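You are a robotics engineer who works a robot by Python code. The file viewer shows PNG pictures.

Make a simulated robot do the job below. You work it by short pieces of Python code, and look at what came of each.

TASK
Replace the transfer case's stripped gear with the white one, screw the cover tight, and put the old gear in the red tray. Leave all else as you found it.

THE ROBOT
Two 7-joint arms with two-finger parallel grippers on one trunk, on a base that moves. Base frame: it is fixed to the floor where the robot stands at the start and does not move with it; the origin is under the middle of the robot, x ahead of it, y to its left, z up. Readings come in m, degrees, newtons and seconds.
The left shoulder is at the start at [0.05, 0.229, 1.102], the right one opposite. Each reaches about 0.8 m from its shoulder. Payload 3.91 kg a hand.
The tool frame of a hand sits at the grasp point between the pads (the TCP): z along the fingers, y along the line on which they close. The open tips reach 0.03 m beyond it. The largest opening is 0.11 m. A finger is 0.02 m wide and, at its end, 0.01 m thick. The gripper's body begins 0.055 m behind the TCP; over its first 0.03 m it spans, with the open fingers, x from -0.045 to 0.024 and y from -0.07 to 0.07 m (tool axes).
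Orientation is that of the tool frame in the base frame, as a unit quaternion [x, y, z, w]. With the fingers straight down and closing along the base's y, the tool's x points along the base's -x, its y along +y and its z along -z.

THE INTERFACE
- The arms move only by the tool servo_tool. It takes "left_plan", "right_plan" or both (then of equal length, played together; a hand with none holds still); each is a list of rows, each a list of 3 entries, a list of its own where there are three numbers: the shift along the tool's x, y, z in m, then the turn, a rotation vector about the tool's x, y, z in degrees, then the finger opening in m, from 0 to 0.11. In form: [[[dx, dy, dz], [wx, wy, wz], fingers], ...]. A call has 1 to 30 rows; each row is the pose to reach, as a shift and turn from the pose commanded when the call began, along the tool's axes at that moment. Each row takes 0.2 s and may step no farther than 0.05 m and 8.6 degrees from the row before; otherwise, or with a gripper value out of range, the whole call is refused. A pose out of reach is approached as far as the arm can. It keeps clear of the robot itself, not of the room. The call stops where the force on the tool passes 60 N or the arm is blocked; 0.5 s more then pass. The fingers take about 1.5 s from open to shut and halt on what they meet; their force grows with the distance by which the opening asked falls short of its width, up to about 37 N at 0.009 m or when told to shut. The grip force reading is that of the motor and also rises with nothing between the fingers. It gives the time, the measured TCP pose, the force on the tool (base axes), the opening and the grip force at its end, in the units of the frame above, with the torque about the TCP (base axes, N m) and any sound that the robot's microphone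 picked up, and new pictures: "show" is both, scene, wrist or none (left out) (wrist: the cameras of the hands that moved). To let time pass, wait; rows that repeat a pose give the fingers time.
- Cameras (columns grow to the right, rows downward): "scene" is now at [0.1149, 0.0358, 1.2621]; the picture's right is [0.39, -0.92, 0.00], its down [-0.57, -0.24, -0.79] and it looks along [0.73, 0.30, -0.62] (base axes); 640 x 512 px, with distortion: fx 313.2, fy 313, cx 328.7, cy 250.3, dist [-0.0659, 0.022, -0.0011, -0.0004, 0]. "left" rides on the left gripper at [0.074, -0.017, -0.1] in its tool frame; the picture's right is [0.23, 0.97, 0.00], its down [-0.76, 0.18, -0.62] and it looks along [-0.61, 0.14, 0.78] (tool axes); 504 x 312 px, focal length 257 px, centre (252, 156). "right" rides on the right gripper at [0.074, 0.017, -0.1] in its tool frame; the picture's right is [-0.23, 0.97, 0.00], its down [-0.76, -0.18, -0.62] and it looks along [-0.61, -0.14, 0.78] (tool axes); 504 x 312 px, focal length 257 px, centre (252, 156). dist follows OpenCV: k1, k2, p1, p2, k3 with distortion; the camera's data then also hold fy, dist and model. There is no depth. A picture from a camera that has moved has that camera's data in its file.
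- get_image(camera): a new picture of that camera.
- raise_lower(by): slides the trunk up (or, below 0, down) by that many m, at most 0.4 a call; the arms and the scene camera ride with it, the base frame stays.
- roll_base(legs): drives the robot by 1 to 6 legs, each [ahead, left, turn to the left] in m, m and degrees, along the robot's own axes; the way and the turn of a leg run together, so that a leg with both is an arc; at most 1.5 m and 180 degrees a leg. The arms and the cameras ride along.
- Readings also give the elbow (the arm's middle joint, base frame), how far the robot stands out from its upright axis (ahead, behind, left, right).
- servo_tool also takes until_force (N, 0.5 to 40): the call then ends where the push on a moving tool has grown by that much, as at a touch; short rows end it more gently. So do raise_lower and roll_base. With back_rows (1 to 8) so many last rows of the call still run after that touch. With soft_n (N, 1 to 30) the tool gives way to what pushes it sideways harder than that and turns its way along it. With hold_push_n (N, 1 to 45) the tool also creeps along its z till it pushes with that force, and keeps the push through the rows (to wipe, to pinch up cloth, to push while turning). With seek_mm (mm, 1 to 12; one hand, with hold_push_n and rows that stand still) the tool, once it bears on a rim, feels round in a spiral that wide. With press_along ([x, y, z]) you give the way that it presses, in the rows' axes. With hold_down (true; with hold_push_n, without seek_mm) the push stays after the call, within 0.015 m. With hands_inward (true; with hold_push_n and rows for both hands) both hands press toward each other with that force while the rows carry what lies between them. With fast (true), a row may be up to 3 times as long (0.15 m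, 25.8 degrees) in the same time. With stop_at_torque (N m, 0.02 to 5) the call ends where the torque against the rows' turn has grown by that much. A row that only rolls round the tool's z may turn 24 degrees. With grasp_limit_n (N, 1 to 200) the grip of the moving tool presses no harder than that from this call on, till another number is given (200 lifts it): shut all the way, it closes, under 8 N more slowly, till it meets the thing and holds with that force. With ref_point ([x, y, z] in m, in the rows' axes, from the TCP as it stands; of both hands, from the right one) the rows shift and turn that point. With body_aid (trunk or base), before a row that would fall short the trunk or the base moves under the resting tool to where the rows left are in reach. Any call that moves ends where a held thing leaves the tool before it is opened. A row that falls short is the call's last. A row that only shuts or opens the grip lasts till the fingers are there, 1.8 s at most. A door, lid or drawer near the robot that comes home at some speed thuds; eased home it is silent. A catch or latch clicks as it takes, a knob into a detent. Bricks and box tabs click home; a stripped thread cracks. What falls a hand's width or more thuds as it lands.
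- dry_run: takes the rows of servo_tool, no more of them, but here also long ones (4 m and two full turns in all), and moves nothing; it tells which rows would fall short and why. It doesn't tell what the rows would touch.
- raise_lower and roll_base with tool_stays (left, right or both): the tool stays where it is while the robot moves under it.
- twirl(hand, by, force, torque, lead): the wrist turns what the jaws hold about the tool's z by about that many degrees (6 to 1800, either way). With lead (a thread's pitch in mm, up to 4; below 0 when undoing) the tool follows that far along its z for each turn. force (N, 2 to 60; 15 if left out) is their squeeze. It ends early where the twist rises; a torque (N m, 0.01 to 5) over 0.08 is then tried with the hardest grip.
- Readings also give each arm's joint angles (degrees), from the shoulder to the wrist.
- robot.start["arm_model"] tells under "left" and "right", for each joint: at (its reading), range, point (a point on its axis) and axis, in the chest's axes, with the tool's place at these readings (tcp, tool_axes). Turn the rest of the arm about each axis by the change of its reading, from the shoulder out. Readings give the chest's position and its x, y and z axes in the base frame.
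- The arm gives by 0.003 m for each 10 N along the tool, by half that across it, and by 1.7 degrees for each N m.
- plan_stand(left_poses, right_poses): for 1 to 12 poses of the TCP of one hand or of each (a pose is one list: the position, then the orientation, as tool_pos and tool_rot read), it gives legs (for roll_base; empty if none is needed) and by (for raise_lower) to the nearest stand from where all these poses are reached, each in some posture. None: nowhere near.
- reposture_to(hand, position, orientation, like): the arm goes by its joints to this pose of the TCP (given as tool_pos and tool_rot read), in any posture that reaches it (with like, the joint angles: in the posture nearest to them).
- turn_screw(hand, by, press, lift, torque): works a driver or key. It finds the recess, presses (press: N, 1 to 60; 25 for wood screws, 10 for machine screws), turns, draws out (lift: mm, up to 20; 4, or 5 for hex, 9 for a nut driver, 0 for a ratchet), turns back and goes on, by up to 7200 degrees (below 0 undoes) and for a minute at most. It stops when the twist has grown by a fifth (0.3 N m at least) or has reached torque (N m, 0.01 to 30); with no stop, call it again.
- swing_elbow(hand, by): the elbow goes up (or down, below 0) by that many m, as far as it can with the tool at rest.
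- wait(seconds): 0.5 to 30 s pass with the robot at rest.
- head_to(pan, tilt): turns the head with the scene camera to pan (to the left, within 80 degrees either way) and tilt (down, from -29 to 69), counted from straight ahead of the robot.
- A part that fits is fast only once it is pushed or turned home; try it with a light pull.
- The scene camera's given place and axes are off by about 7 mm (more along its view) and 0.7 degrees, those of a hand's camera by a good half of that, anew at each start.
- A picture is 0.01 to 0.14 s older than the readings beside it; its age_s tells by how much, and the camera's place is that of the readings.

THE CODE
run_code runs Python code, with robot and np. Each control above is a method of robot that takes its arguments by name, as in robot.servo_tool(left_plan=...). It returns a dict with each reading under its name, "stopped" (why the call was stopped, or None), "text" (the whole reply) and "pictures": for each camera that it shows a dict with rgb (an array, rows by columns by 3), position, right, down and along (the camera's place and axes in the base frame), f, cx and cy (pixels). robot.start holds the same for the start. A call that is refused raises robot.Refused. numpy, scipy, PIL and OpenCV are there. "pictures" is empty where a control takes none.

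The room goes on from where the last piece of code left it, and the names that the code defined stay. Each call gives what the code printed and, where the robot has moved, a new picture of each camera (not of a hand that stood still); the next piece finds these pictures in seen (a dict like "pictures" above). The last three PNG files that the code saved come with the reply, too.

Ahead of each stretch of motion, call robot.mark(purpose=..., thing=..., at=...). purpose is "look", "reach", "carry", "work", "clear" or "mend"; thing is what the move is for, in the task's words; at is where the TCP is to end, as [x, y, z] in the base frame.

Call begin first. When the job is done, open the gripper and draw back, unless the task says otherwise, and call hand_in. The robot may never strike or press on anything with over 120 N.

Request:
begin()

```text
The code runs in /workdir/runs/start0.
t: 0.0
left_tool_pos: [0.3346, 0.3871, 1.0736]
left_tool_rot: [0.001, 1.0, 0.0, 0.001]
left_wrist_force: [-0.3, 0.4, -0.7]
left_torque: [0.02, 0.0, -0.01]
left_width: 0.1102
left_grasp_force: 0.0
left_joint angles: [1.0, 110.5, 17.7, 114.7, 116.6, -97.3, 29.5]
left_elbow: [0.0657, 0.5154, 1.2172]
right_tool_pos: [0.4148, -0.0243, 1.0509]
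right_tool_rot: [0.0, 1.0, 0.0, 0.0]
right_wrist_force: [-0.3, 0.3, 1.2]
right_torque: [0.02, -0.01, 0.03]
right_width: 0.1101
right_grasp_force: 0.0
right_joint angles: [91.3, 15.0, -65.9, 95.1, -86.4, 114.2, -98.9]
right_elbow: [0.3529, -0.2902, 1.1155]
trunk travel left (down, up): [-0.322, 0.181]
robot x, y, heading: [-0.0018, 0.0026, 0.0]
stands out: [0.461, 0.295, 0.588, 0.356]
chest position: [0.0014, -0.0006, 1.1013]
chest axes: [[1.0, 0.0, 0.0], [0.0, 1.0, 0.0], [0.0, 0.0, 1.0]]
head pan, tilt: [22.7, 38.0]
at 0 s; pictures: scene, right, left
```

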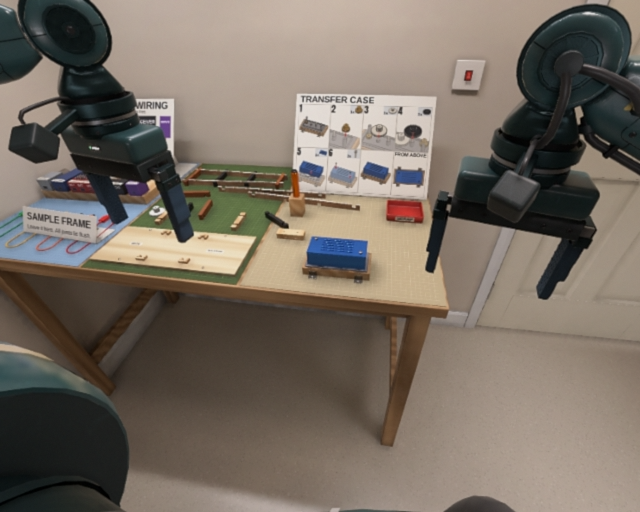

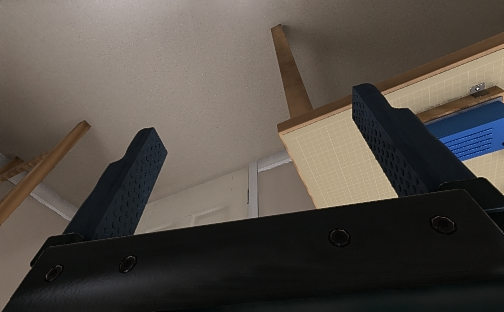

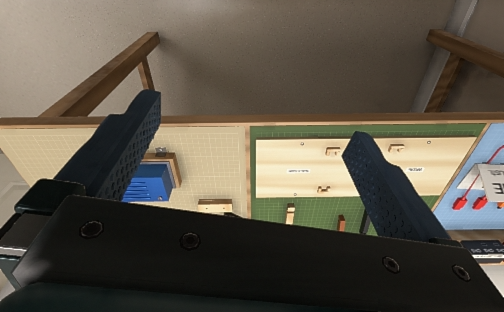

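```python
from PIL import Image
import cv2, os
print(robot.start.keys())
print({k:(v if k!='rgb' else v.shape) for k,v in robot.start['pictures']['scene'].items()})
print(robot.start['arm_model'])
im=robot.start['pictures']['scene']['rgb']
def crop(im,x0,y0,x1,y1,s,name):
    c=Image.fromarray(im[y0:y1,x0:x1].astype(np.uint8)).resize(((x1-x0)*s,(y1-y0)*s),Image.LANCZOS); c.save(name)
crop(im,285,85,445,205,7,'a.png')
crop(im,130,150,450,310,4,'b.png')
print(os.getcwd())
```

```text
dict_keys(['stopped', 'text', 't', 'left_tool_pos', 'left_tool_rot', 'left_wrist_force', 'left_torque', 'left_width', 'left_grasp_force', 'left_joint angles', 'left_elbow', 'right_tool_pos', 'right_tool_rot', 'right_wrist_force', 'right_torque', 'right_width', 'right_grasp_force', 'right_joint angles', 'right_elbow', 'trunk travel left (down, up)', 'robot x, y, heading', 'stands out', 'chest position', 'chest axes', 'head pan, tilt', 'pictures', 'arm_model'])
{'position': array([0.1149, 0.0358, 1.2621]), 'right': array([ 0.3859, -0.9226,  0.    ]), 'down': array([-0.5686, -0.2378, -0.7875]), 'along': array([ 0.7265,  0.3039, -0.6163]), 'f': 313.2, 'cx': 328.7, 'cy': 250.3, 'fy': 313.0, 'dist': array([-0.0659,  0.022 , -0.0011, -0.0004,  0.    ]), 'model': 'radial', 'age_s': 0.048, 'rgb': (512, 640, 3)}
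{'left': {'at': [0.95, 110.51, 17.69, 114.67, 116.57, -97.28, 29.48], 'range': [[-66.0, 170.0], [-23.0, 147.0], [-147.0, 147.0], [2.0, 144.0], [-164.0, 164.0], [-115.0, 115.0], [-172.0, 172.0]], 'point': [[0.05, 0.1646, 0.0], [0.05, 0.229, 0.0], [0.0495, 0.3161, 0.0326], [0.0672, 0.5172, 0.1146], [0.1579, 0.4865, 0.1357], [0.3341, 0.3871, 0.1615], [0.3341, 0.3871, 0.1065]], 'axis': [[0.0, -1.0, 0.0], [0.9999, 0.0, 0.0166], [0.0058, -0.9366, -0.3504], [0.3187, 0.3338, -0.8871], [-0.8638, 0.4876, -0.1268], [-0.4916, -0.8708, -0.0001], [-0.0001, -0.0001, 1.0]], 'slides': [False, False, False, False, False, False, False], 'tcp': [0.3341, 0.3871, -0.0285], 'tool_axes': [[-1.0, -0.0006, -0.0001], [-0.0006, 1.0, 0.0001], [0.0001, 0.0001, -1.0]]}, 'right': {'at': [91.28, 14.97, -65.86, 95.05, -86.35, 114.25, -98.87], 'range': [[-66.0, 170.0], [-23.0, 147.0], [-147.0, 147.0], [2.0, 144.0], [-164.0, 164.0], [-115.0, 115.0], [-172.0, 172.0]], 'point': [[0.05, -0.1646, 0.0], [0.05, -0.229, 0.0], [0.1398, -0.253, 0.002], [0.3539, -0.2915, 0.015], [0.3871, -0.2086, 0.0556], [0.4158, -0.0248, 0.1393], [0.4158, -0.0248, 0.0843]], 'axis': [[0.0, -1.0, 0.0], [0.0224, 0.0, -0.9997], [0.9658, -0.2584, 0.0216], [-0.1261, -0.3951, 0.91], [0.1407, 0.9009, 0.4106], [-0.988, 0.1543, 0.0], [0.0, -0.0001, -1.0]], 'slides': [False, False, False, False, False, False, False], 'tcp': [0.4158, -0.0248, -0.0507], 'tool_axes': [[-1.0, 0.0001, 0.0], [0.0001, 1.0, -0.0001], [0.0, -0.0001, -1.0]]}}
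/workdir/runs/start0
at 0 s; pictures: a.png, b.png
```

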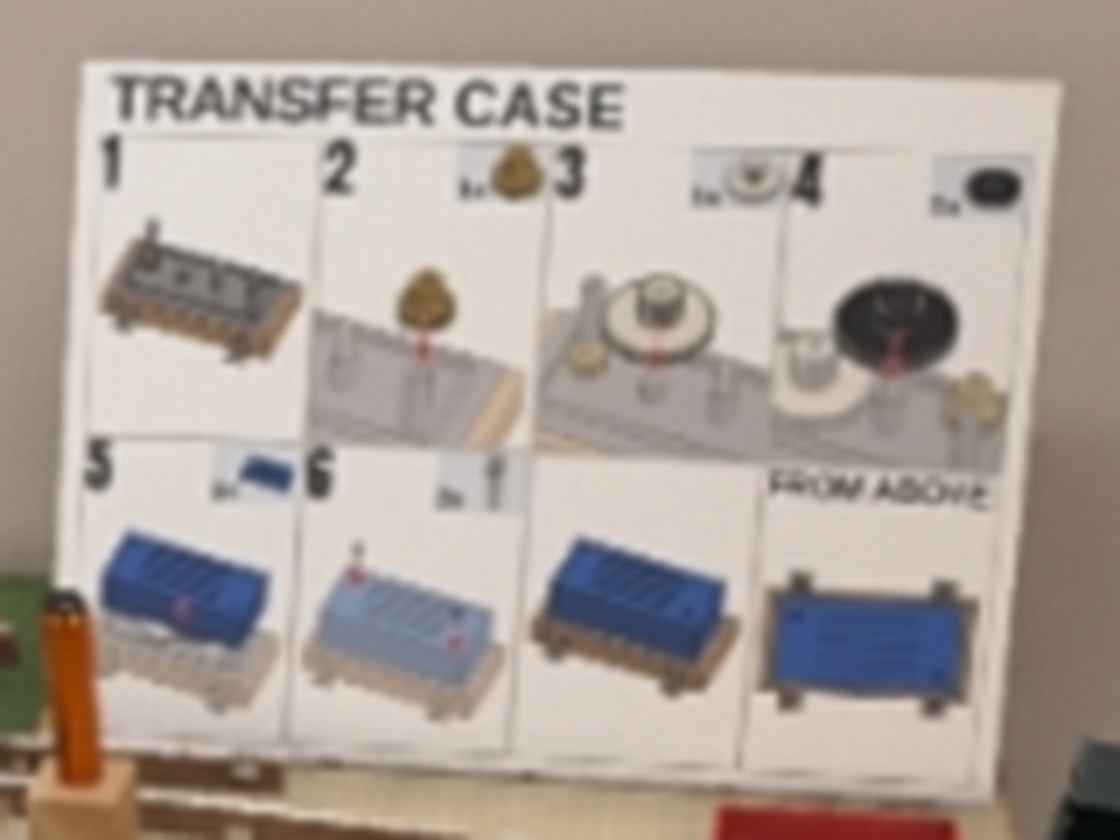

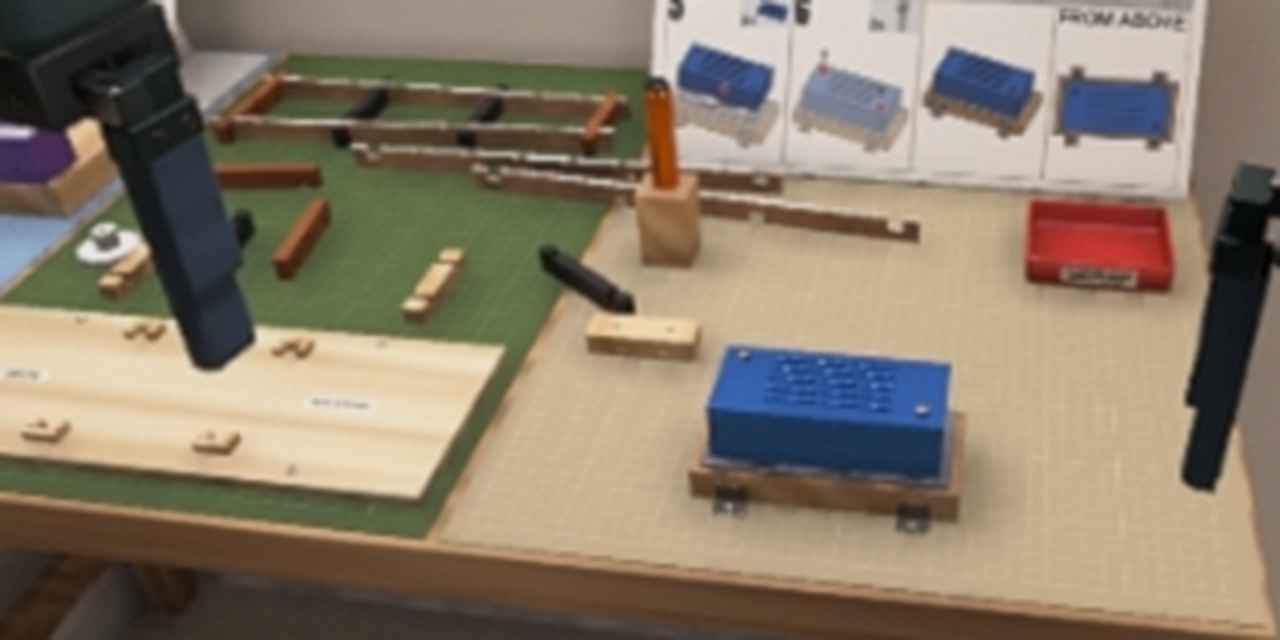

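```python
from scipy.spatial.transform import Rotation as R
def ray(c,u,v):
    if 'dist' in c and c.get('dist') is not None:
        K=np.array([[c['f'],0,c['cx']],[0,c.get('fy',c['f']),c['cy']],[0,0,1]])
        x,y=cv2.undistortPoints(np.array([[[u,v]]],float),K,np.array(c['dist'],float))[0,0]
    else:
        x,y=(u-c['cx'])/c['f'],(v-c['cy'])/c['f']
    d=np.array(c['right'])*x+np.array(c['down'])*y+np.array(c['along'])
    return np.array(c['position']),d/np.linalg.norm(d)
def onz(c,u,v,z):
    o,d=ray(c,u,v); return o+d*(z-o[2])/d[2]
def proj(c,P):
    P=np.atleast_2d(P)-np.array(c['position'])
    q=np.stack([P@c['right'],P@c['down'],P@c['along']],1)
    K=np.array([[c['f'],0,c['cx']],[0,c.get('fy',c['f']),c['cy']],[0,0,1]])
    D=np.array(c['dist'],float) if c.get('dist') is not None else np.zeros(5)
    return cv2.projectPoints(q,np.zeros(3),np.zeros(3),K,D)[0][:,0]
def tri(obs):
    A=np.zeros((3,3));b=np.zeros(3);rs=[]
    for c,u,v in obs:
        o,d=ray(c,u,v);M=np.eye(3)-np.outer(d,d);A+=M;b+=M@o;rs.append((M,o))
    p=np.linalg.solve(A,b)
    return p,[round(float(np.linalg.norm(M@(p-o))),4) for M,o in rs]
np.set_printoptions(precision=4,suppress=True)
P0=robot.start['pictures']
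for k in P0: print(k,{a:b for a,b in P0[k].items() if a!='rgb'})
crop(P0['left']['rgb'],100,110,400,250,4,'a.png')
crop(P0['right']['rgb'],264,20,504,210,5,'b.png')
```

```text
scene {'position': array([0.1149, 0.0358, 1.2621]), 'right': array([ 0.3859, -0.9226,  0.    ]), 'down': array([-0.5686, -0.2378, -0.7875]), 'along': array([ 0.7265,  0.3039, -0.6163]), 'f': 313.2, 'cx': 328.7, 'cy': 250.3, 'fy': 313.0, 'dist': array([-0.0659,  0.022 , -0.0011, -0.0004,  0.    ]), 'model': 'radial', 'age_s': 0.048}
right {'position': array([ 0.3437, -0.0083,  1.15  ]), 'right': array([ 0.2268,  0.9739, -0.0007]), 'down': array([ 0.7621, -0.177 ,  0.6228]), 'along': array([ 0.6065, -0.1417, -0.7823]), 'f': 257.1, 'cx': 252.0, 'cy': 156.0, 'age_s': 0.03}
left {'position': array([0.2605, 0.3709, 1.1735]), 'right': array([-0.2277,  0.9737,  0.0006]), 'down': array([0.7619, 0.1777, 0.6227]), 'along': array([ 0.6063,  0.1423, -0.7824]), 'f': 257.1, 'cx': 252.0, 'cy': 156.0, 'age_s': 0.034}
at 0 s; pictures: a.png, b.png
```

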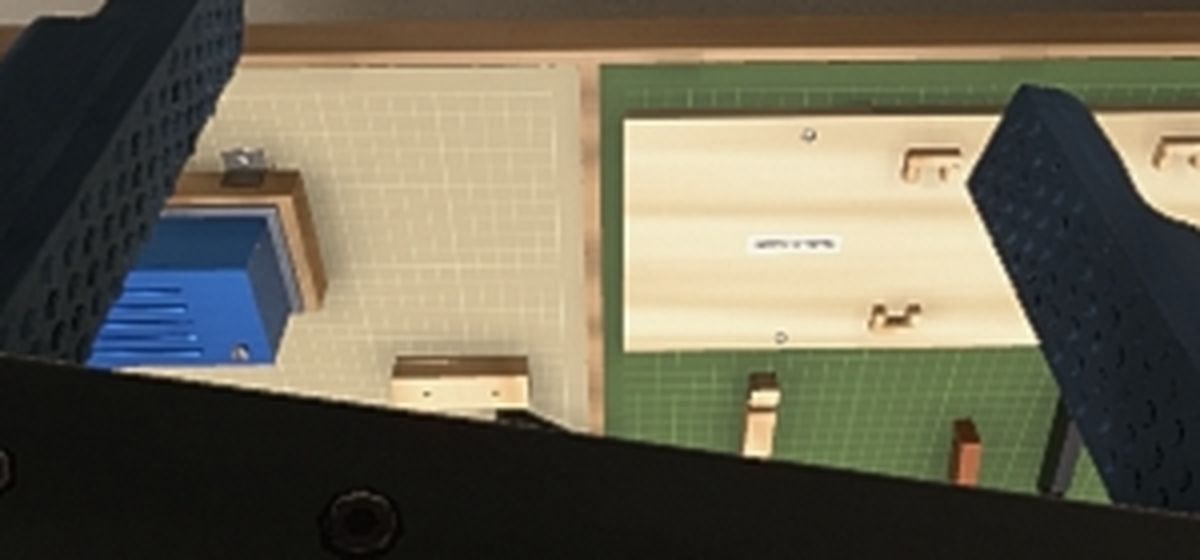

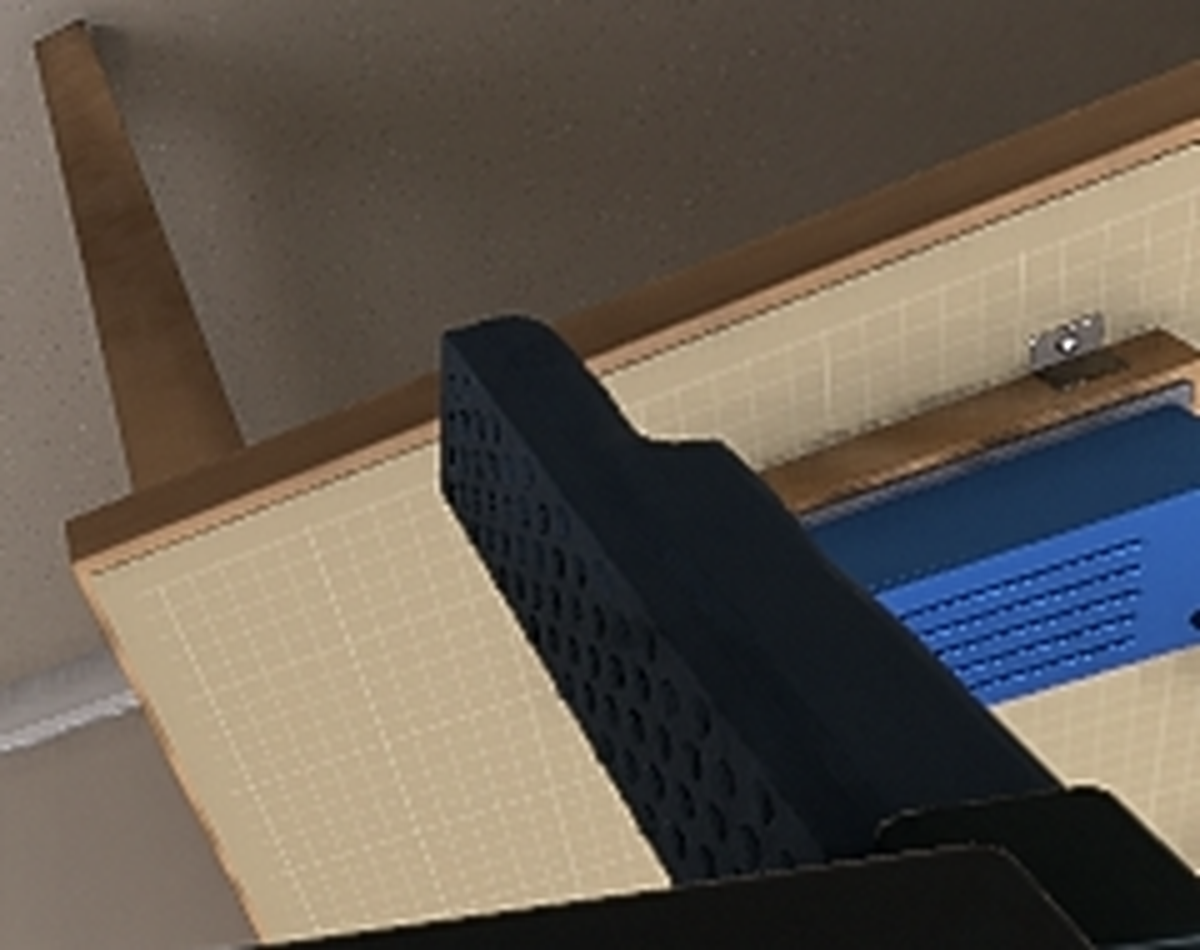

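```python
S,L,Rr=P0['scene'],P0['left'],P0['right']
def sb(x,y): return (130+x/4-.5,150+y/4-.5)
def la(x,y): return (100+x/4-.5,110+y/4-.5)
def rb(x,y): return (264+x/5-.5,20+y/5-.5)
print('bracket',tri([(S,*sb(729,507)),(L,*la(243,160)),(Rr,*rb(1066,343))]))
print('screw1',tri([(S,*sb(744,355)),(L,*la(240,352))]))
print('cover FL top',tri([(S,*sb(708,405)),(L,*la(246,268))]))
print('cover BL top',tri([(S,*sb(728,346)),(L,*la(275,364))]))
print('board FR',tri([(S,*sb(419,496)),(L,*la(624,120))]))
print('board BR',tri([(S,*sb(504,347)),(L,*la(624,351))]))
print('table corner',tri([(S,447.5,309),(Rr,*rb(73,567))]))
for n,p in dict(tc=(447.5,309),tl=(0,262),tbr=(428,200),gear=sb(106,250),blockbase=sb(668,266),tray=sb(1100,288),sblock=sb(640,357),caseFL=sb(691,497),caseFR=sb(958,520),boardL=sb(655,172),boardR=sb(1187,197)).items():
    print(n,onz(S,*p,0.75))
```

```text
bracket (array([0.5709, 0.2709, 0.7955]), [0.0061, 0.0049, 0.0038])
screw1 (array([0.64  , 0.2865, 0.848 ]), [0.0049, 0.0049])
cover FL top (array([0.5929, 0.287 , 0.8435]), [0.003, 0.003])
cover BL top (array([0.65  , 0.3015, 0.8437]), [0.0048, 0.0048])
board FR (array([0.5224, 0.4401, 0.7806]), [0.0025, 0.0025])
board BR (array([0.6665, 0.4752, 0.7845]), [0.0051, 0.0051])
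table corner (array([ 0.5767, -0.0206,  0.8012]), [0.0012, 0.0012])
tc [ 0.6275 -0.0281  0.75  ]
tl [0.3351 1.0702 0.75  ]
tbr [1.1016 0.0855 0.75  ]
gear [0.6883 0.8772 0.75  ]
blockbase [0.8389 0.4464 0.75  ]
tray [0.9372 0.1315 0.75  ]
sblock [0.7246 0.4093 0.75  ]
caseFL [0.6087 0.3118 0.75  ]
caseFR [0.6516 0.1566 0.75  ]
boardL [0.9724 0.5284 0.75  ]
boardR [1.1081 0.0924 0.75  ]
at 0 s; pictures: none, as the robot has not moved
```

```python
from scipy.optimize import least_squares
AM=robot.start['arm_model']
def fk(hand,q,full=False):
    m=AM[hand]; T=np.eye(4); pts=[]
    for i in range(7):
        a=np.array(m['axis'][i]);a=a/np.linalg.norm(a);p=np.array(m['point'][i])
        pts.append(T[:3,:3]@p+T[:3,3])
        Rm=R.from_rotvec(a*np.radians(q[i]-m['at'][i])).as_matrix()
        Ti=np.eye(4);Ti[:3,:3]=Rm;Ti[:3,3]=p-Rm@p;T=T@Ti
    pos=T[:3,:3]@np.array(m['tcp'])+T[:3,3]; Rt=T[:3,:3]@np.array(m['tool_axes']).T
    return (pos,Rt,pts) if full else (pos,Rt)
def ik(hand,pos,Rt,q0=None):
    m=AM[hand];rg=np.array(m['range']); q0=np.array(m['at'] if q0 is None else q0,float)
    q0=np.clip(q0,rg[:,0]+1.1,rg[:,1]-1.1)
    def f(q):
        p,Rq=fk(hand,q)
        return np.r_[(p-pos)*1000,R.from_matrix(Rq@Rt.T).as_rotvec()*200,(q-q0)*0.003]
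    s=least_squares(f,q0,bounds=(rg[:,0]+1,rg[:,1]-1))
    return s.x,np.linalg.norm(s.fun[:6])
def Rdown(yaw): return (R.from_euler('z',yaw,degrees=True)*R.from_quat([0,1,0,0])).as_matrix()
th=np.radians(14.9); U=np.array([np.cos(th),np.sin(th),0]);V=np.array([-np.sin(th),np.cos(th),0])
def uv(p): return np.array([p@U,p@V,p[2]])
def W(u,v,z): return U*u+V*v+np.array([0,0,z])
for n,p in dict(tc=(447.5,309),tl=(0,262),gear=sb(106,250),blockbase=sb(668,266),tray=sb(1100,288),sblock=sb(640,357),caseFL=sb(691,497),caseFR=sb(958,520),boardL=sb(655,172),boardR=sb(1187,197)).items():
    print(n,uv(onz(S,*p,0.785)))
print('foot R',uv(onz(S,387,445,0)),'foot L',uv(onz(S,110,392,0)))
for h in ('left','right'):
    p,Rt,pts=fk(h,AM[h]['at'],True); print(np.linalg.norm(pts[3]-pts[1]),np.linalg.norm(pts[5]-pts[3]))
    q=list(AM[h]['at']);
    for e in (2,10,20,30):
        q[3]=e;p,Rt,pts=fk(h,q,True);print(e,np.linalg.norm(pts[5]-pts[1]))
def pose(u,v,z,yaw): return list(W(u,v,z))+list(R.from_matrix(Rdown(14.9+yaw)).as_quat())
r=robot.plan_stand(left_poses=[pose(.84,.62,.81,0),pose(.68,.06,.83,0),pose(.68,.06,.83,-90)],right_poses=[pose(.89,.2,.91,0),pose(.89,.2,1.0,0),pose(.66,0,.97,0),pose(.70,.11,.97,0)])
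print(r)
r=robot.plan_stand(left_poses=[pose(.84,.62,.81,0),pose(.68,.06,.83,0),pose(.68,.06,.83,-90),pose(.91,-.09,.83,-40)],right_poses=[pose(.89,.2,.91,0),pose(.89,.2,1.0,0),pose(.66,0,.97,0),pose(.70,.11,.97,0)])
print(r)
```

```text
tc [ 0.5664 -0.1753  0.785 ]
tl [0.5663 0.8836 0.785 ]
gear [0.838  0.6252 0.785 ]
blockbase [0.8704 0.2013 0.785 ]
tray [ 0.8835 -0.1058  0.785 ]
sblock [0.7586 0.1952 0.785 ]
caseFL [0.631  0.1353 0.785 ]
caseFR [ 0.6324 -0.0148  0.785 ]
boardL [1.0103 0.2431 0.785 ]
boardR [ 1.028  -0.1819  0.785 ]
foot R [ 0.5887 -0.1485 -0.    ] foot L [0.624  1.0097 0.    ]
0.3106255623737364 0.30060144710230524
2 0.6105174599670338
10 0.6110842315897426
20 0.6076082785974547
30 0.599509335937095
0.3106226971745626 0.30068420311017335
2 0.6106007998097065
10 0.611162496823042
20 0.6076796480989283
30 0.5995732447141862
{'stopped': None, 'text': 'legs: [[0.3, 0.3, 0.0], [0.0, 0.0, 15.0]]\nby: 0.0', 'legs': [[0.3, 0.3, 0.0], [0.0, 0.0, 15.0]], 'by': 0.0, 'pictures': {}}
{'stopped': None, 'text': 'legs: None\nby: None', 'legs': None, 'by': None, 'pictures': {}}
at 0 s; pictures: scene
```

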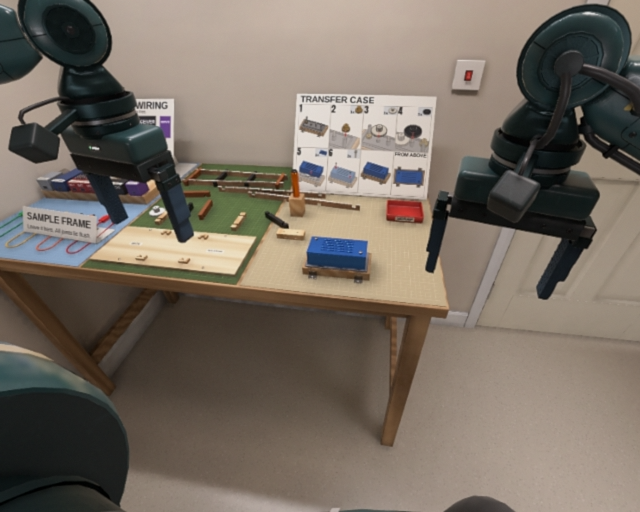

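```python
D=W(0.345,0.20,0)[:2]; a=th/2
leg=np.array([[np.cos(a),np.sin(a)],[-np.sin(a),np.cos(a)]])@D/(np.sin(a)/a)
robot.mark(purpose='reach',thing='transfer case',at=[float(x) for x in W(0.345+0.415,0.2-0.024,1.051)])
r=robot.roll_base(legs=[[float(leg[0]),float(leg[1]),14.9]])
print(r['text']); S1=r['pictures']['scene']
r=robot.head_to(pan=-15,tilt=48); print(r['text']); S2=r['pictures']['scene']
Image.fromarray(S1['rgb']).save('a.png')
last=r
```

```text
t: 2.8
left_tool_pos: [0.5038, 0.7402, 1.0732]
left_tool_rot: [-0.13, 0.991, 0.0, 0.001]
left_wrist_force: [-0.3, -0.6, -0.3]
left_torque: [0.0, -0.02, 0.01]
left_width: 0.1102
left_grasp_force: 0.0
left_joint angles: [0.9, 110.5, 17.7, 114.7, 116.6, -97.3, 29.5]
left_elbow: [0.2121, 0.7974, 1.2143]
right_tool_pos: [0.688, 0.3635, 1.0513]
right_tool_rot: [-0.13, 0.991, 0.001, 0.0]
right_wrist_force: [0.3, 0.2, -0.4]
right_torque: [-0.01, 0.0, -0.01]
right_width: 0.1101
right_grasp_force: 0.1
right_joint angles: [91.3, 15.0, -65.9, 95.0, -86.3, 114.3, -98.9]
right_elbow: [0.6992, 0.0879, 1.1161]
trunk travel left (down, up): [-0.322, 0.181]
robot x, y, heading: [0.279, 0.2793, 15.0]
stands out: [0.46, 0.295, 0.588, 0.356]
chest position: [0.2792, 0.2797, 1.1019]
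chest axes: [[0.9665, 0.2566, 0.0003], [-0.2566, 0.9665, 0.0004], [-0.0002, -0.0004, 1.0]]
head pan, tilt: [22.7, 38.0]
t: 4.3
left_tool_pos: [0.5021, 0.7413, 1.0731]
left_tool_rot: [-0.13, 0.991, 0.0, 0.001]
left_wrist_force: [0.5, -0.1, -0.6]
left_torque: [0.01, 0.01, -0.01]
left_width: 0.1102
left_grasp_force: 0.1
left_joint angles: [1.0, 110.5, 17.7, 114.7, 116.6, -97.3, 29.5]
left_elbow: [0.2086, 0.7955, 1.2182]
right_tool_pos: [0.6896, 0.3643, 1.0506]
right_tool_rot: [-0.13, 0.991, 0.001, 0.0]
right_wrist_force: [0.1, -0.4, -0.1]
right_torque: [0.0, -0.04, -0.01]
right_width: 0.1101
right_grasp_force: 0.1
right_joint angles: [91.3, 15.0, -65.9, 95.1, -86.4, 114.3, -98.9]
right_elbow: [0.6982, 0.0886, 1.1152]
trunk travel left (down, up): [-0.322, 0.181]
robot x, y, heading: [0.2793, 0.2797, 15.0]
stands out: [0.461, 0.295, 0.588, 0.356]
chest position: [0.2812, 0.2806, 1.1009]
chest axes: [[0.9665, 0.2568, 0.0], [-0.2568, 0.9665, 0.0], [0.0, 0.0, 1.0]]
head pan, tilt: [-15.0, 48.1]
at 4 s; pictures: scene, right, left, a.png
```

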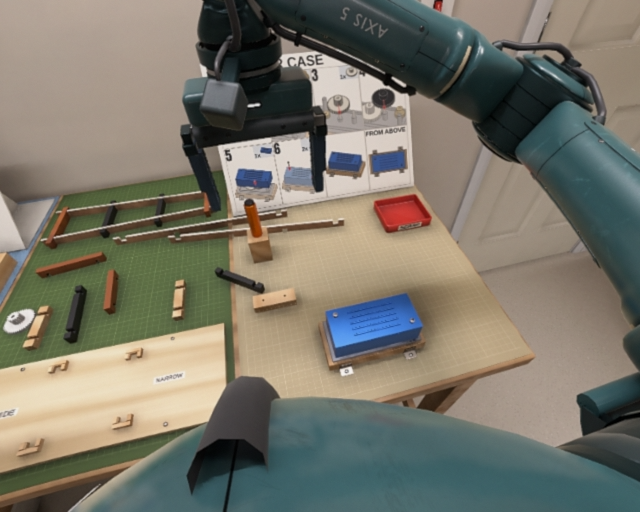

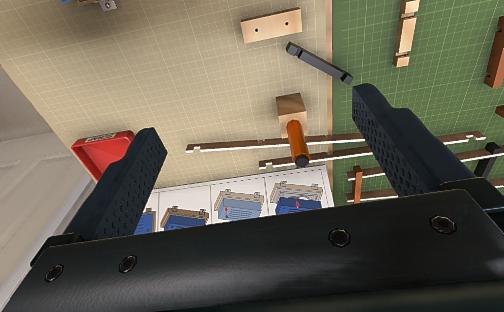

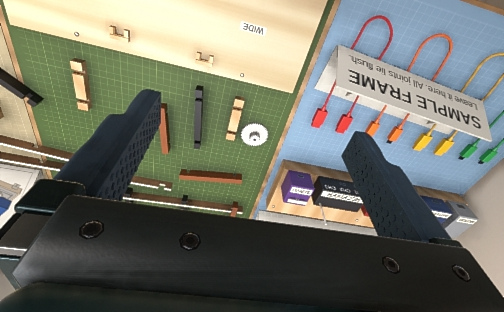

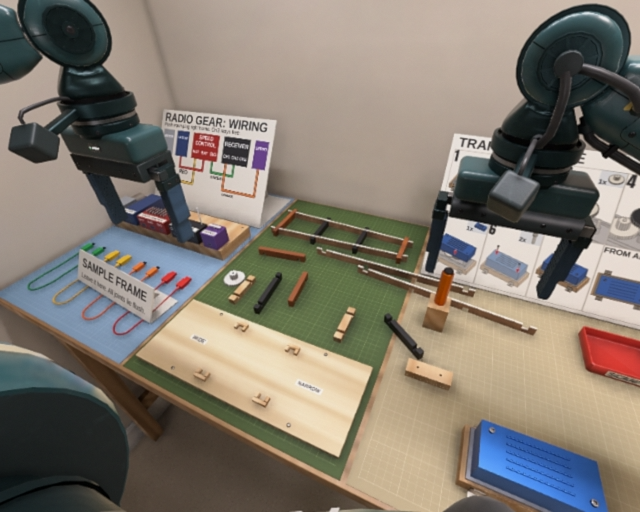

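```python
def grab(cam,n=4):
    ims=[]
    for i in range(n):
        r=robot.get_image(camera=cam); c=r['pictures'][cam]; ims.append(c['rgb'].astype(np.float32))
    c=dict(c); c['rgb']=np.mean(ims,0); return c
r=robot.get_image(camera='right'); print(r['text']); print(r.keys())
S2=grab('scene');R2=grab('right');L2=grab('left')
for c in (S2,R2,L2,seen['scene'],seen['right']): print({a:b for a,b in c.items() if a in('position','along','right')})
from PIL import ImageDraw
def zoom(c,x0,y0,x1,y1,s,name=None,pts=None,grid=10,gamma=1.0):
    im=c['rgb'] if isinstance(c,dict) else c
    a=np.clip(im[y0:y1,x0:x1].astype(np.float32),0,255)
    a=255*(a/255)**gamma
    a=cv2.resize(a,None,fx=s,fy=s,interpolation=cv2.INTER_CUBIC)
    I=Image.fromarray(np.clip(a,0,255).astype(np.uint8));d=ImageDraw.Draw(I)
    if grid:
        for x in range((x0+grid-1)//grid*grid,x1,grid):
            X=(x-x0+.5)*s;d.line([X,0,X,8],fill='yellow');d.text((X+2,8),str(x),fill='yellow')
        for y in range((y0+grid-1)//grid*grid,y1,grid):
            Y=(y-y0+.5)*s;d.line([0,Y,8,Y],fill='yellow');d.text((10,Y-5),str(y),fill='yellow')
    if pts is not None:
        for p in pts:
            X=(p[0]-x0+.5)*s;Y=(p[1]-y0+.5)*s;d.ellipse([X-1.5,Y-1.5,X+1.5,Y+1.5],fill='magenta')
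    if name:I.save(name)
    return I
zoom(S2,310,280,435,380,8,'a.png')
zoom(R2,260,85,330,175,10,'b.png')
zoom(S2,220,50,420,270,5,'c.png')
```

```text
taken
dict_keys(['stopped', 'text', 'taken', 'pictures'])
{'position': array([0.3928, 0.288 , 1.2466]), 'right': array([-0.002, -1.   ,  0.   ]), 'along': array([ 0.6684, -0.0013, -0.7438])}
{'position': array([0.6132, 0.3609, 1.1509]), 'right': array([-0.0292,  0.9995, -0.0005]), 'along': array([ 0.6232,  0.0178, -0.7818])}
{'position': array([0.4377, 0.706 , 1.1737]), 'right': array([-0.4709,  0.8822,  0.0007]), 'along': array([ 0.5501,  0.2943, -0.7815])}
{'position': array([0.3928, 0.288 , 1.2466]), 'right': array([-0.002, -1.   ,  0.   ]), 'along': array([ 0.6684, -0.0013, -0.7438])}
{'position': array([0.6132, 0.3609, 1.1509]), 'right': array([-0.0292,  0.9995, -0.0005]), 'along': array([ 0.6232,  0.0178, -0.7818])}
at 4 s; pictures: a.png, b.png, c.png
```

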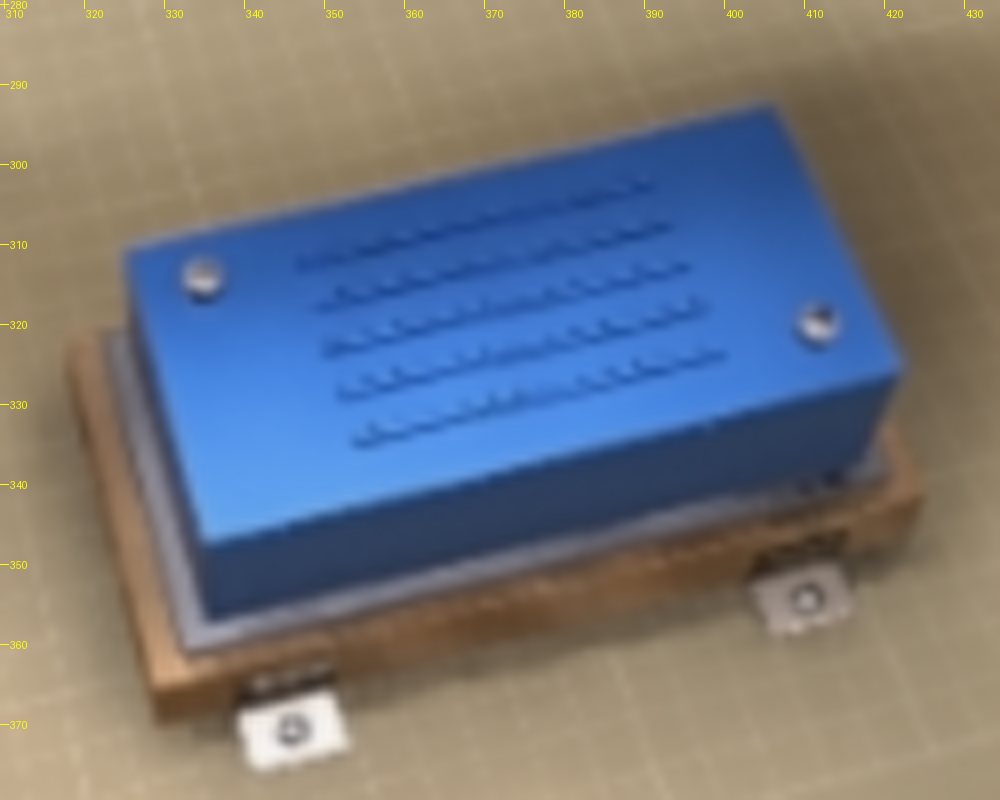

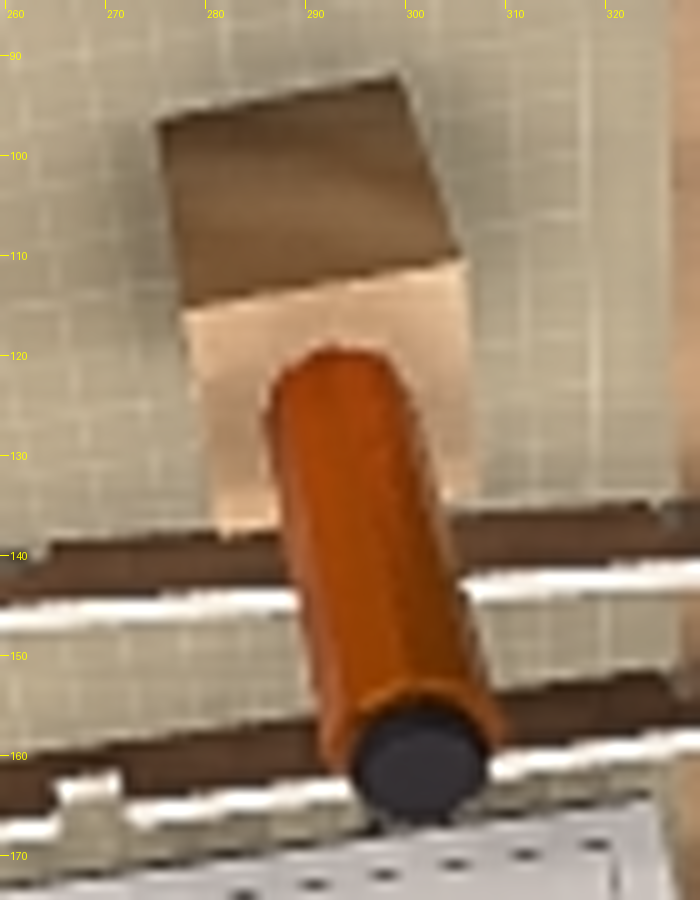

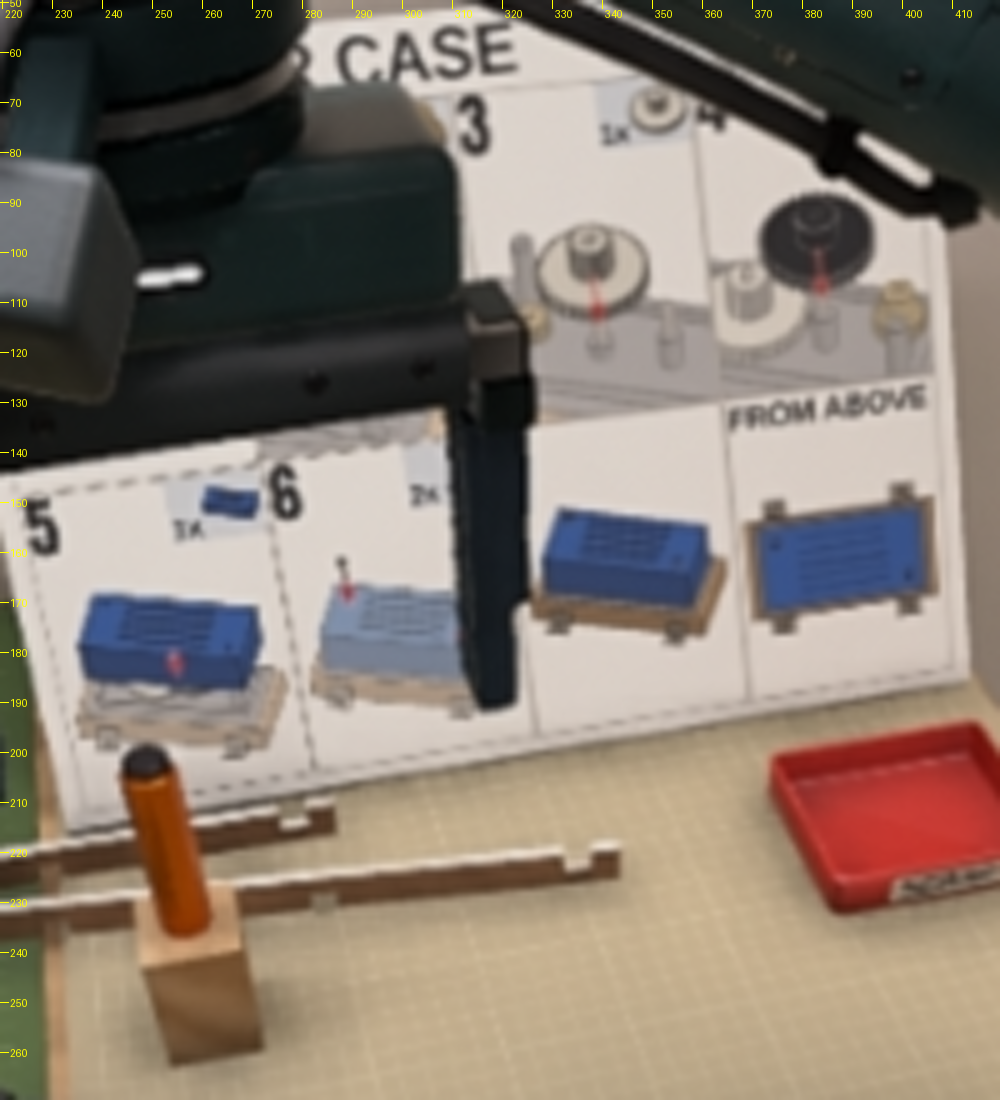

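```python
views={'S0':P0['scene'],'L0':P0['left'],'R0':P0['right'],'S1':S1,'S2':S2,'R2':R2,'L2':L2}
def projf(c,P):
    P=np.asarray(P,float)-np.array(c['position'])
    x=P@c['right'];y=P@c['down'];z=P@c['along'];z=np.maximum(z,1e-3);x=x/z;y=y/z
    if c.get('dist') is not None:
        k1,k2,p1,p2,k3=c['dist'];r2=x*x+y*y;g=1+k1*r2+k2*r2*r2
        x,y=x*g+2*p1*x*y+p2*(r2+2*x*x),y*g+p1*(r2+2*y*y)+2*p2*x*y
    return np.stack([c['f']*x+c['cx'],c.get('fy',c['f'])*y+c['cy']],-1)
def ortho(c,u0,u1,v0,v1,z,res):
    us=np.arange(u1,u0-1e-9,-res);vs=np.arange(v1,v0-1e-9,-res)
    P=us[:,None,None]*U+vs[None,:,None]*V+np.array([0,0,z])
    q=projf(c,P).astype(np.float32)
    return cv2.remap(c['rgb'].astype(np.float32),q[...,0],q[...,1],cv2.INTER_CUBIC)
def orthoI(c,u0,u1,v0,v1,z,res,step=0.02,gamma=1.0,circ=None):
    a=np.clip(ortho(c,u0,u1,v0,v1,z,res),0,255);a=255*(a/255)**gamma
    I=Image.fromarray(a.astype(np.uint8));d=ImageDraw.Draw(I)
    for k in range(int(np.ceil(u0/step)),int(np.floor(u1/step))+1):
        Y=(u1-k*step)/res;d.line([0,Y,8,Y],fill='yellow');d.text((10,Y-5),'%.0f'%(k*step*1000),fill='yellow')
    for k in range(int(np.ceil(v0/step)),int(np.floor(v1/step))+1):
        X=(v1-k*step)/res;d.line([X,0,X,8],fill='yellow');d.text((X-8,10),'%.0f'%(k*step*1000),fill='yellow')
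    for (cu,cv_,rr) in (circ or []):
        X=(v1-cv_)/res;Y=(u1-cu)/res;q=rr/res;d.ellipse([X-q,Y-q,X+q,Y+q],outline='magenta')
    return I
def mont(Is,cols,name):
    w=max(i.width for i in Is);h=max(i.height for i in Is);rows=(len(Is)+cols-1)//cols
    M=Image.new('RGB',(w*cols,h*rows))
    for k,i in enumerate(Is):M.paste(i,((k%cols)*w,(k//cols)*h))
    M.save(name)
mont([orthoI(views[k],.55,1.05,-.2,.75,.785,.0008,.05) for k in('S2','S1')],1,'a.png')
mont([orthoI(views[k],.55,1.05,-.2,.75,.785,.0008,.05) for k in('R2','L2')],1,'b.png')
mont([orthoI(views[k],.55,1.05,-.2,.75,.785,.0008,.05) for k in('S0','L0')],1,'c.png')
```

```text
at 4 s; pictures: a.png, b.png, c.png
```

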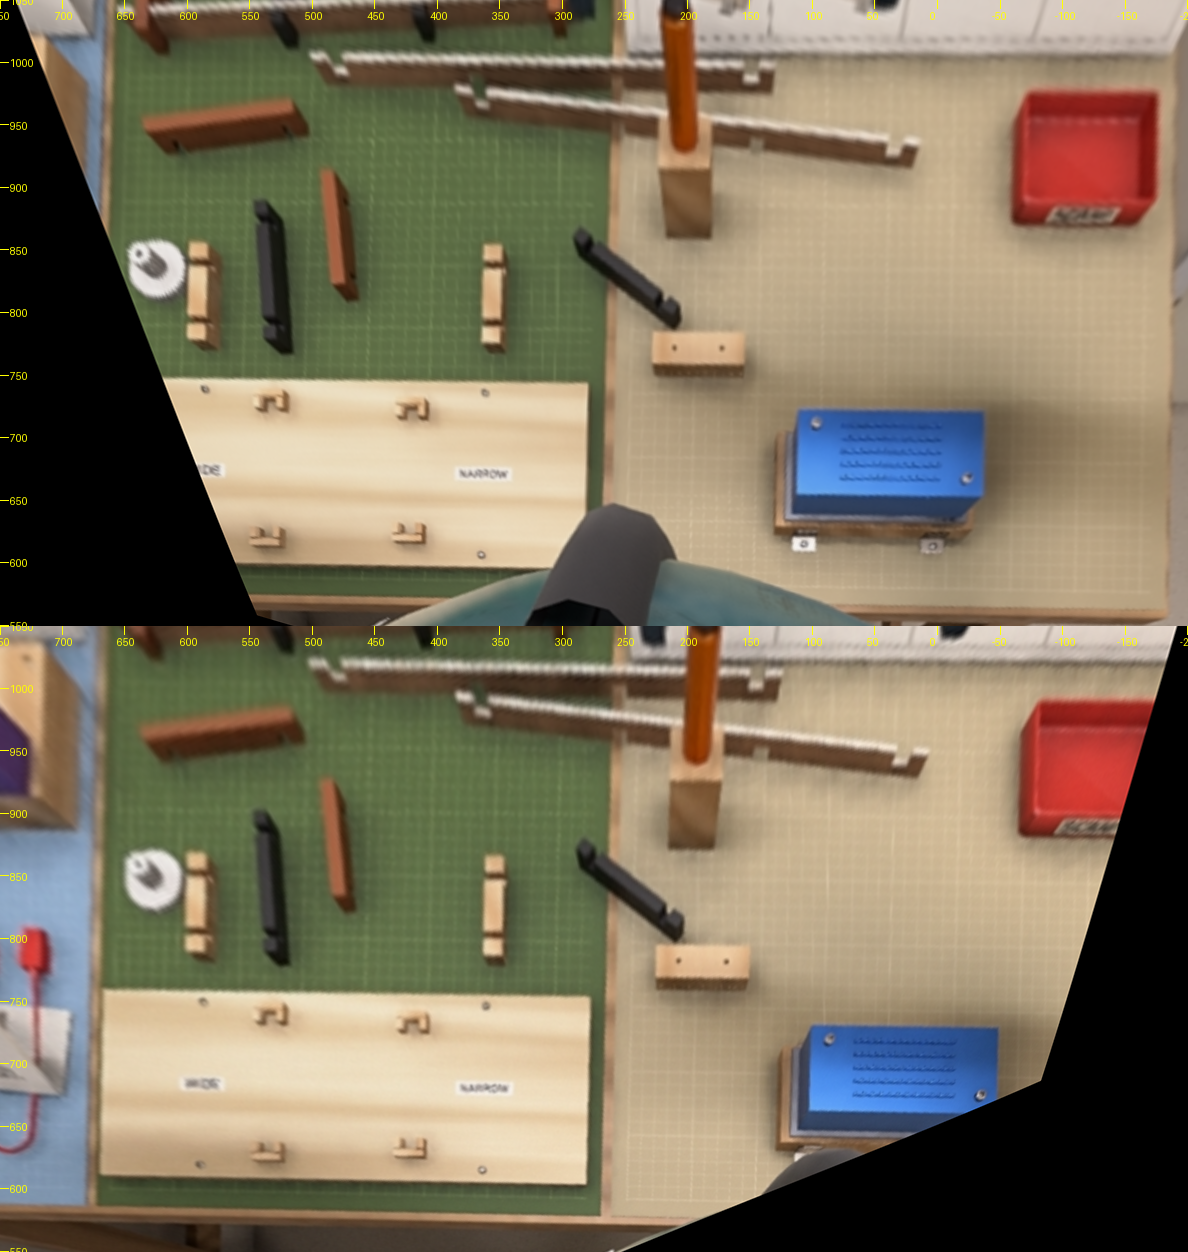

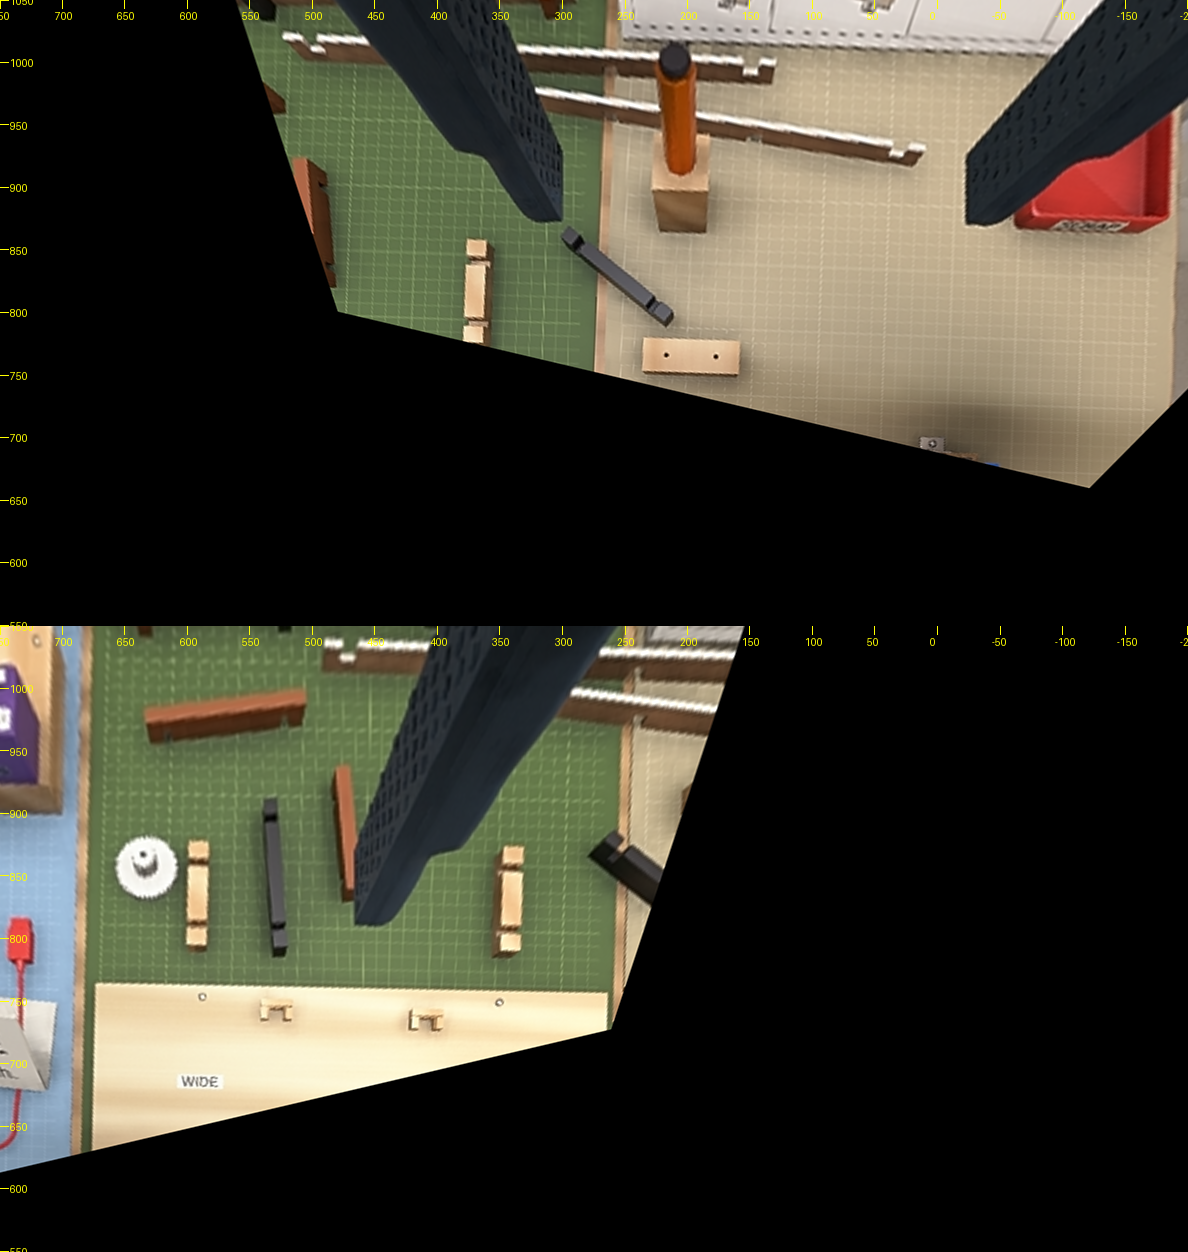

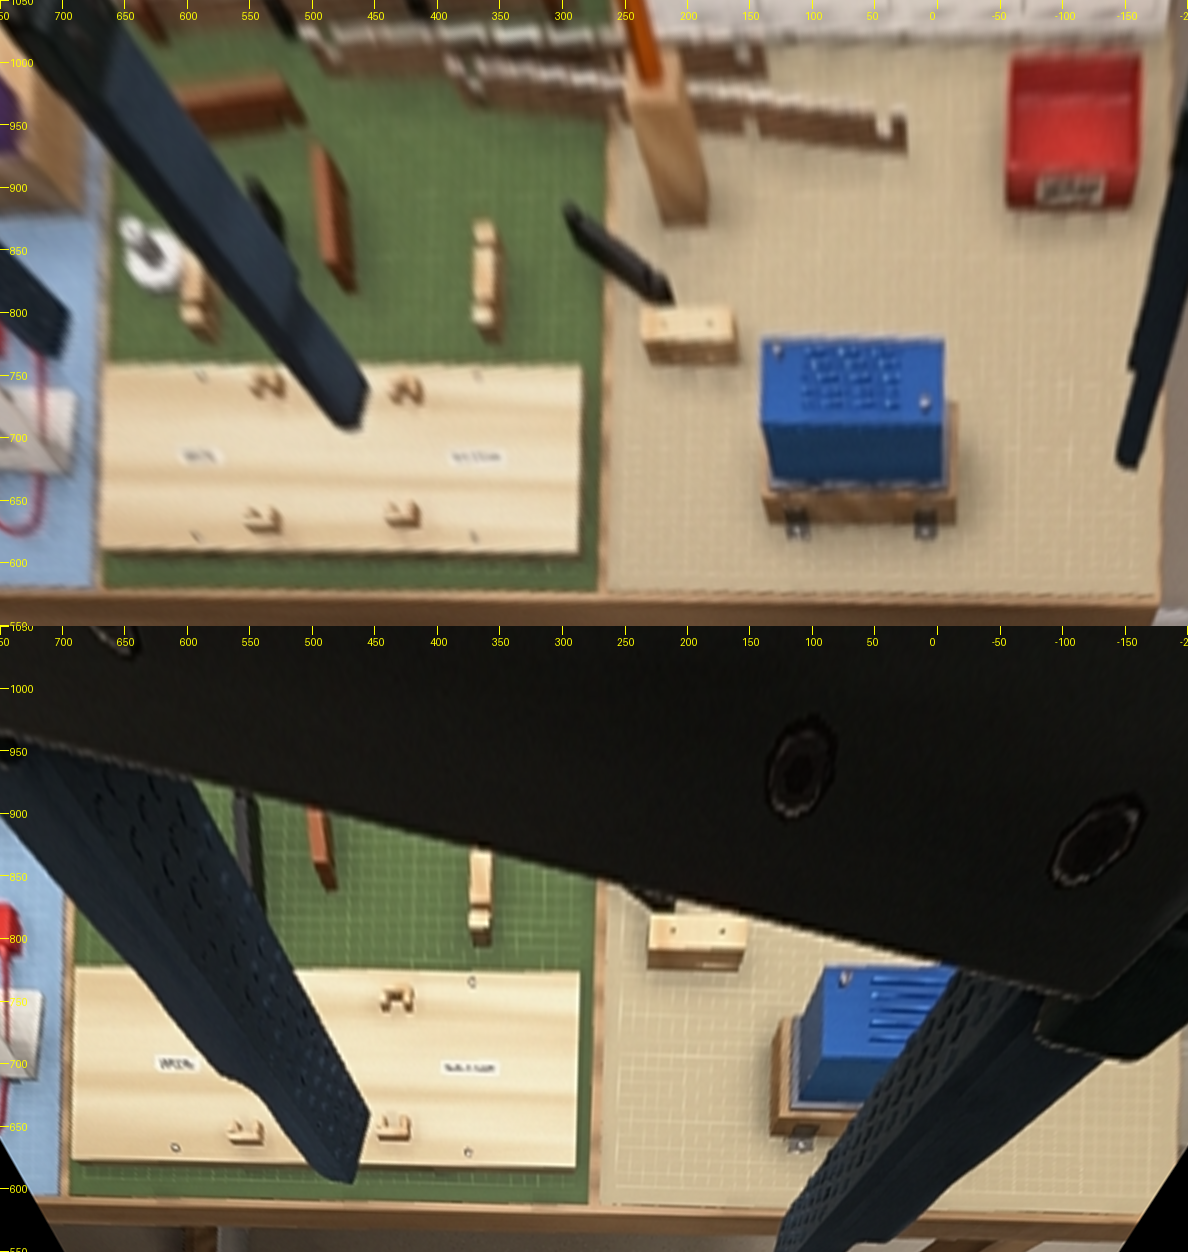

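```python
camof=lambda k:{'S':'scene','L':'left','R':'right'}[k[0]]
OBS={}
def addo(k,name,x,y):
    if y>626:y-=626
    OBS[(k,name)]=projf(views[k],W(1.05-y*.0008,.75-x*.0008,.785))
data={'S2':dict(h1=(674.5,348),h2=(722,348),bBR=(485.5,393),bFR=(481,554.5),bBL=(205,389),brFL=(804,544),brFR=(932,546),sc1=(816,422),sc2=(966,477.5),kFL=(666,237),kFR=(711,238),gear=(140,251)),
'S1':dict(h1=(678,961),h2=(726,961.5),bBR=(486,1006),bFR=(482,1170),bBL=(203,1001.5),bFL=(199,1164.5),sc1=(829,1039),sc2=(980,1095),kFL=(669,847),kFR=(715,848),gear=(137,861)),
'R2':dict(h1=(666,355),h2=(716,356.5),kFL=(659,231),kFR=(706,232)),
'L2':dict(bBL=(202,997),bBR=(499.5,1002.5),gear=(143,855)),
'S0':dict(h1=(663,322),h2=(710,323),bBL=(201,376),bBR=(477,375),bFL=(197,536),bFR=(474,536),brFL=(797,531),brFR=(925,531),sc1=(777,349),sc2=(924,400),kFL=(661,225),kFR=(706,226)),
'L0':dict(h1=(673,931),h2=(722,931.5),bBR=(472,982),bFR=(468,1152.5),bFL=(175.5,1147.5),brFL=(801,1144),sc1=(846,976))}
for k in data:
    for n,p in data[k].items(): addo(k,n,*p)
OBS[('R0','brFL')]=np.array(rb(1066,343))
mont([zoom(R2,125,115,185,175,8,gamma=.6),zoom(R2,335,75,395,135,8,gamma=.6),zoom(L2,120,80,180,140,8,gamma=.6),zoom(L2,325,115,385,175,8,gamma=.6)],2,'a.png')
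mont([zoom(S2,230,190,280,250,8),zoom(S1,415,260,465,320,8),zoom(views['S0'],270,160,320,220,8),zoom(S2,0,300,50,345,8),zoom(S1,210,255,260,300,8),zoom(L2,230,110,280,160,8)],3,'b.png')
```

```text
at 4 s; pictures: a.png, b.png
```

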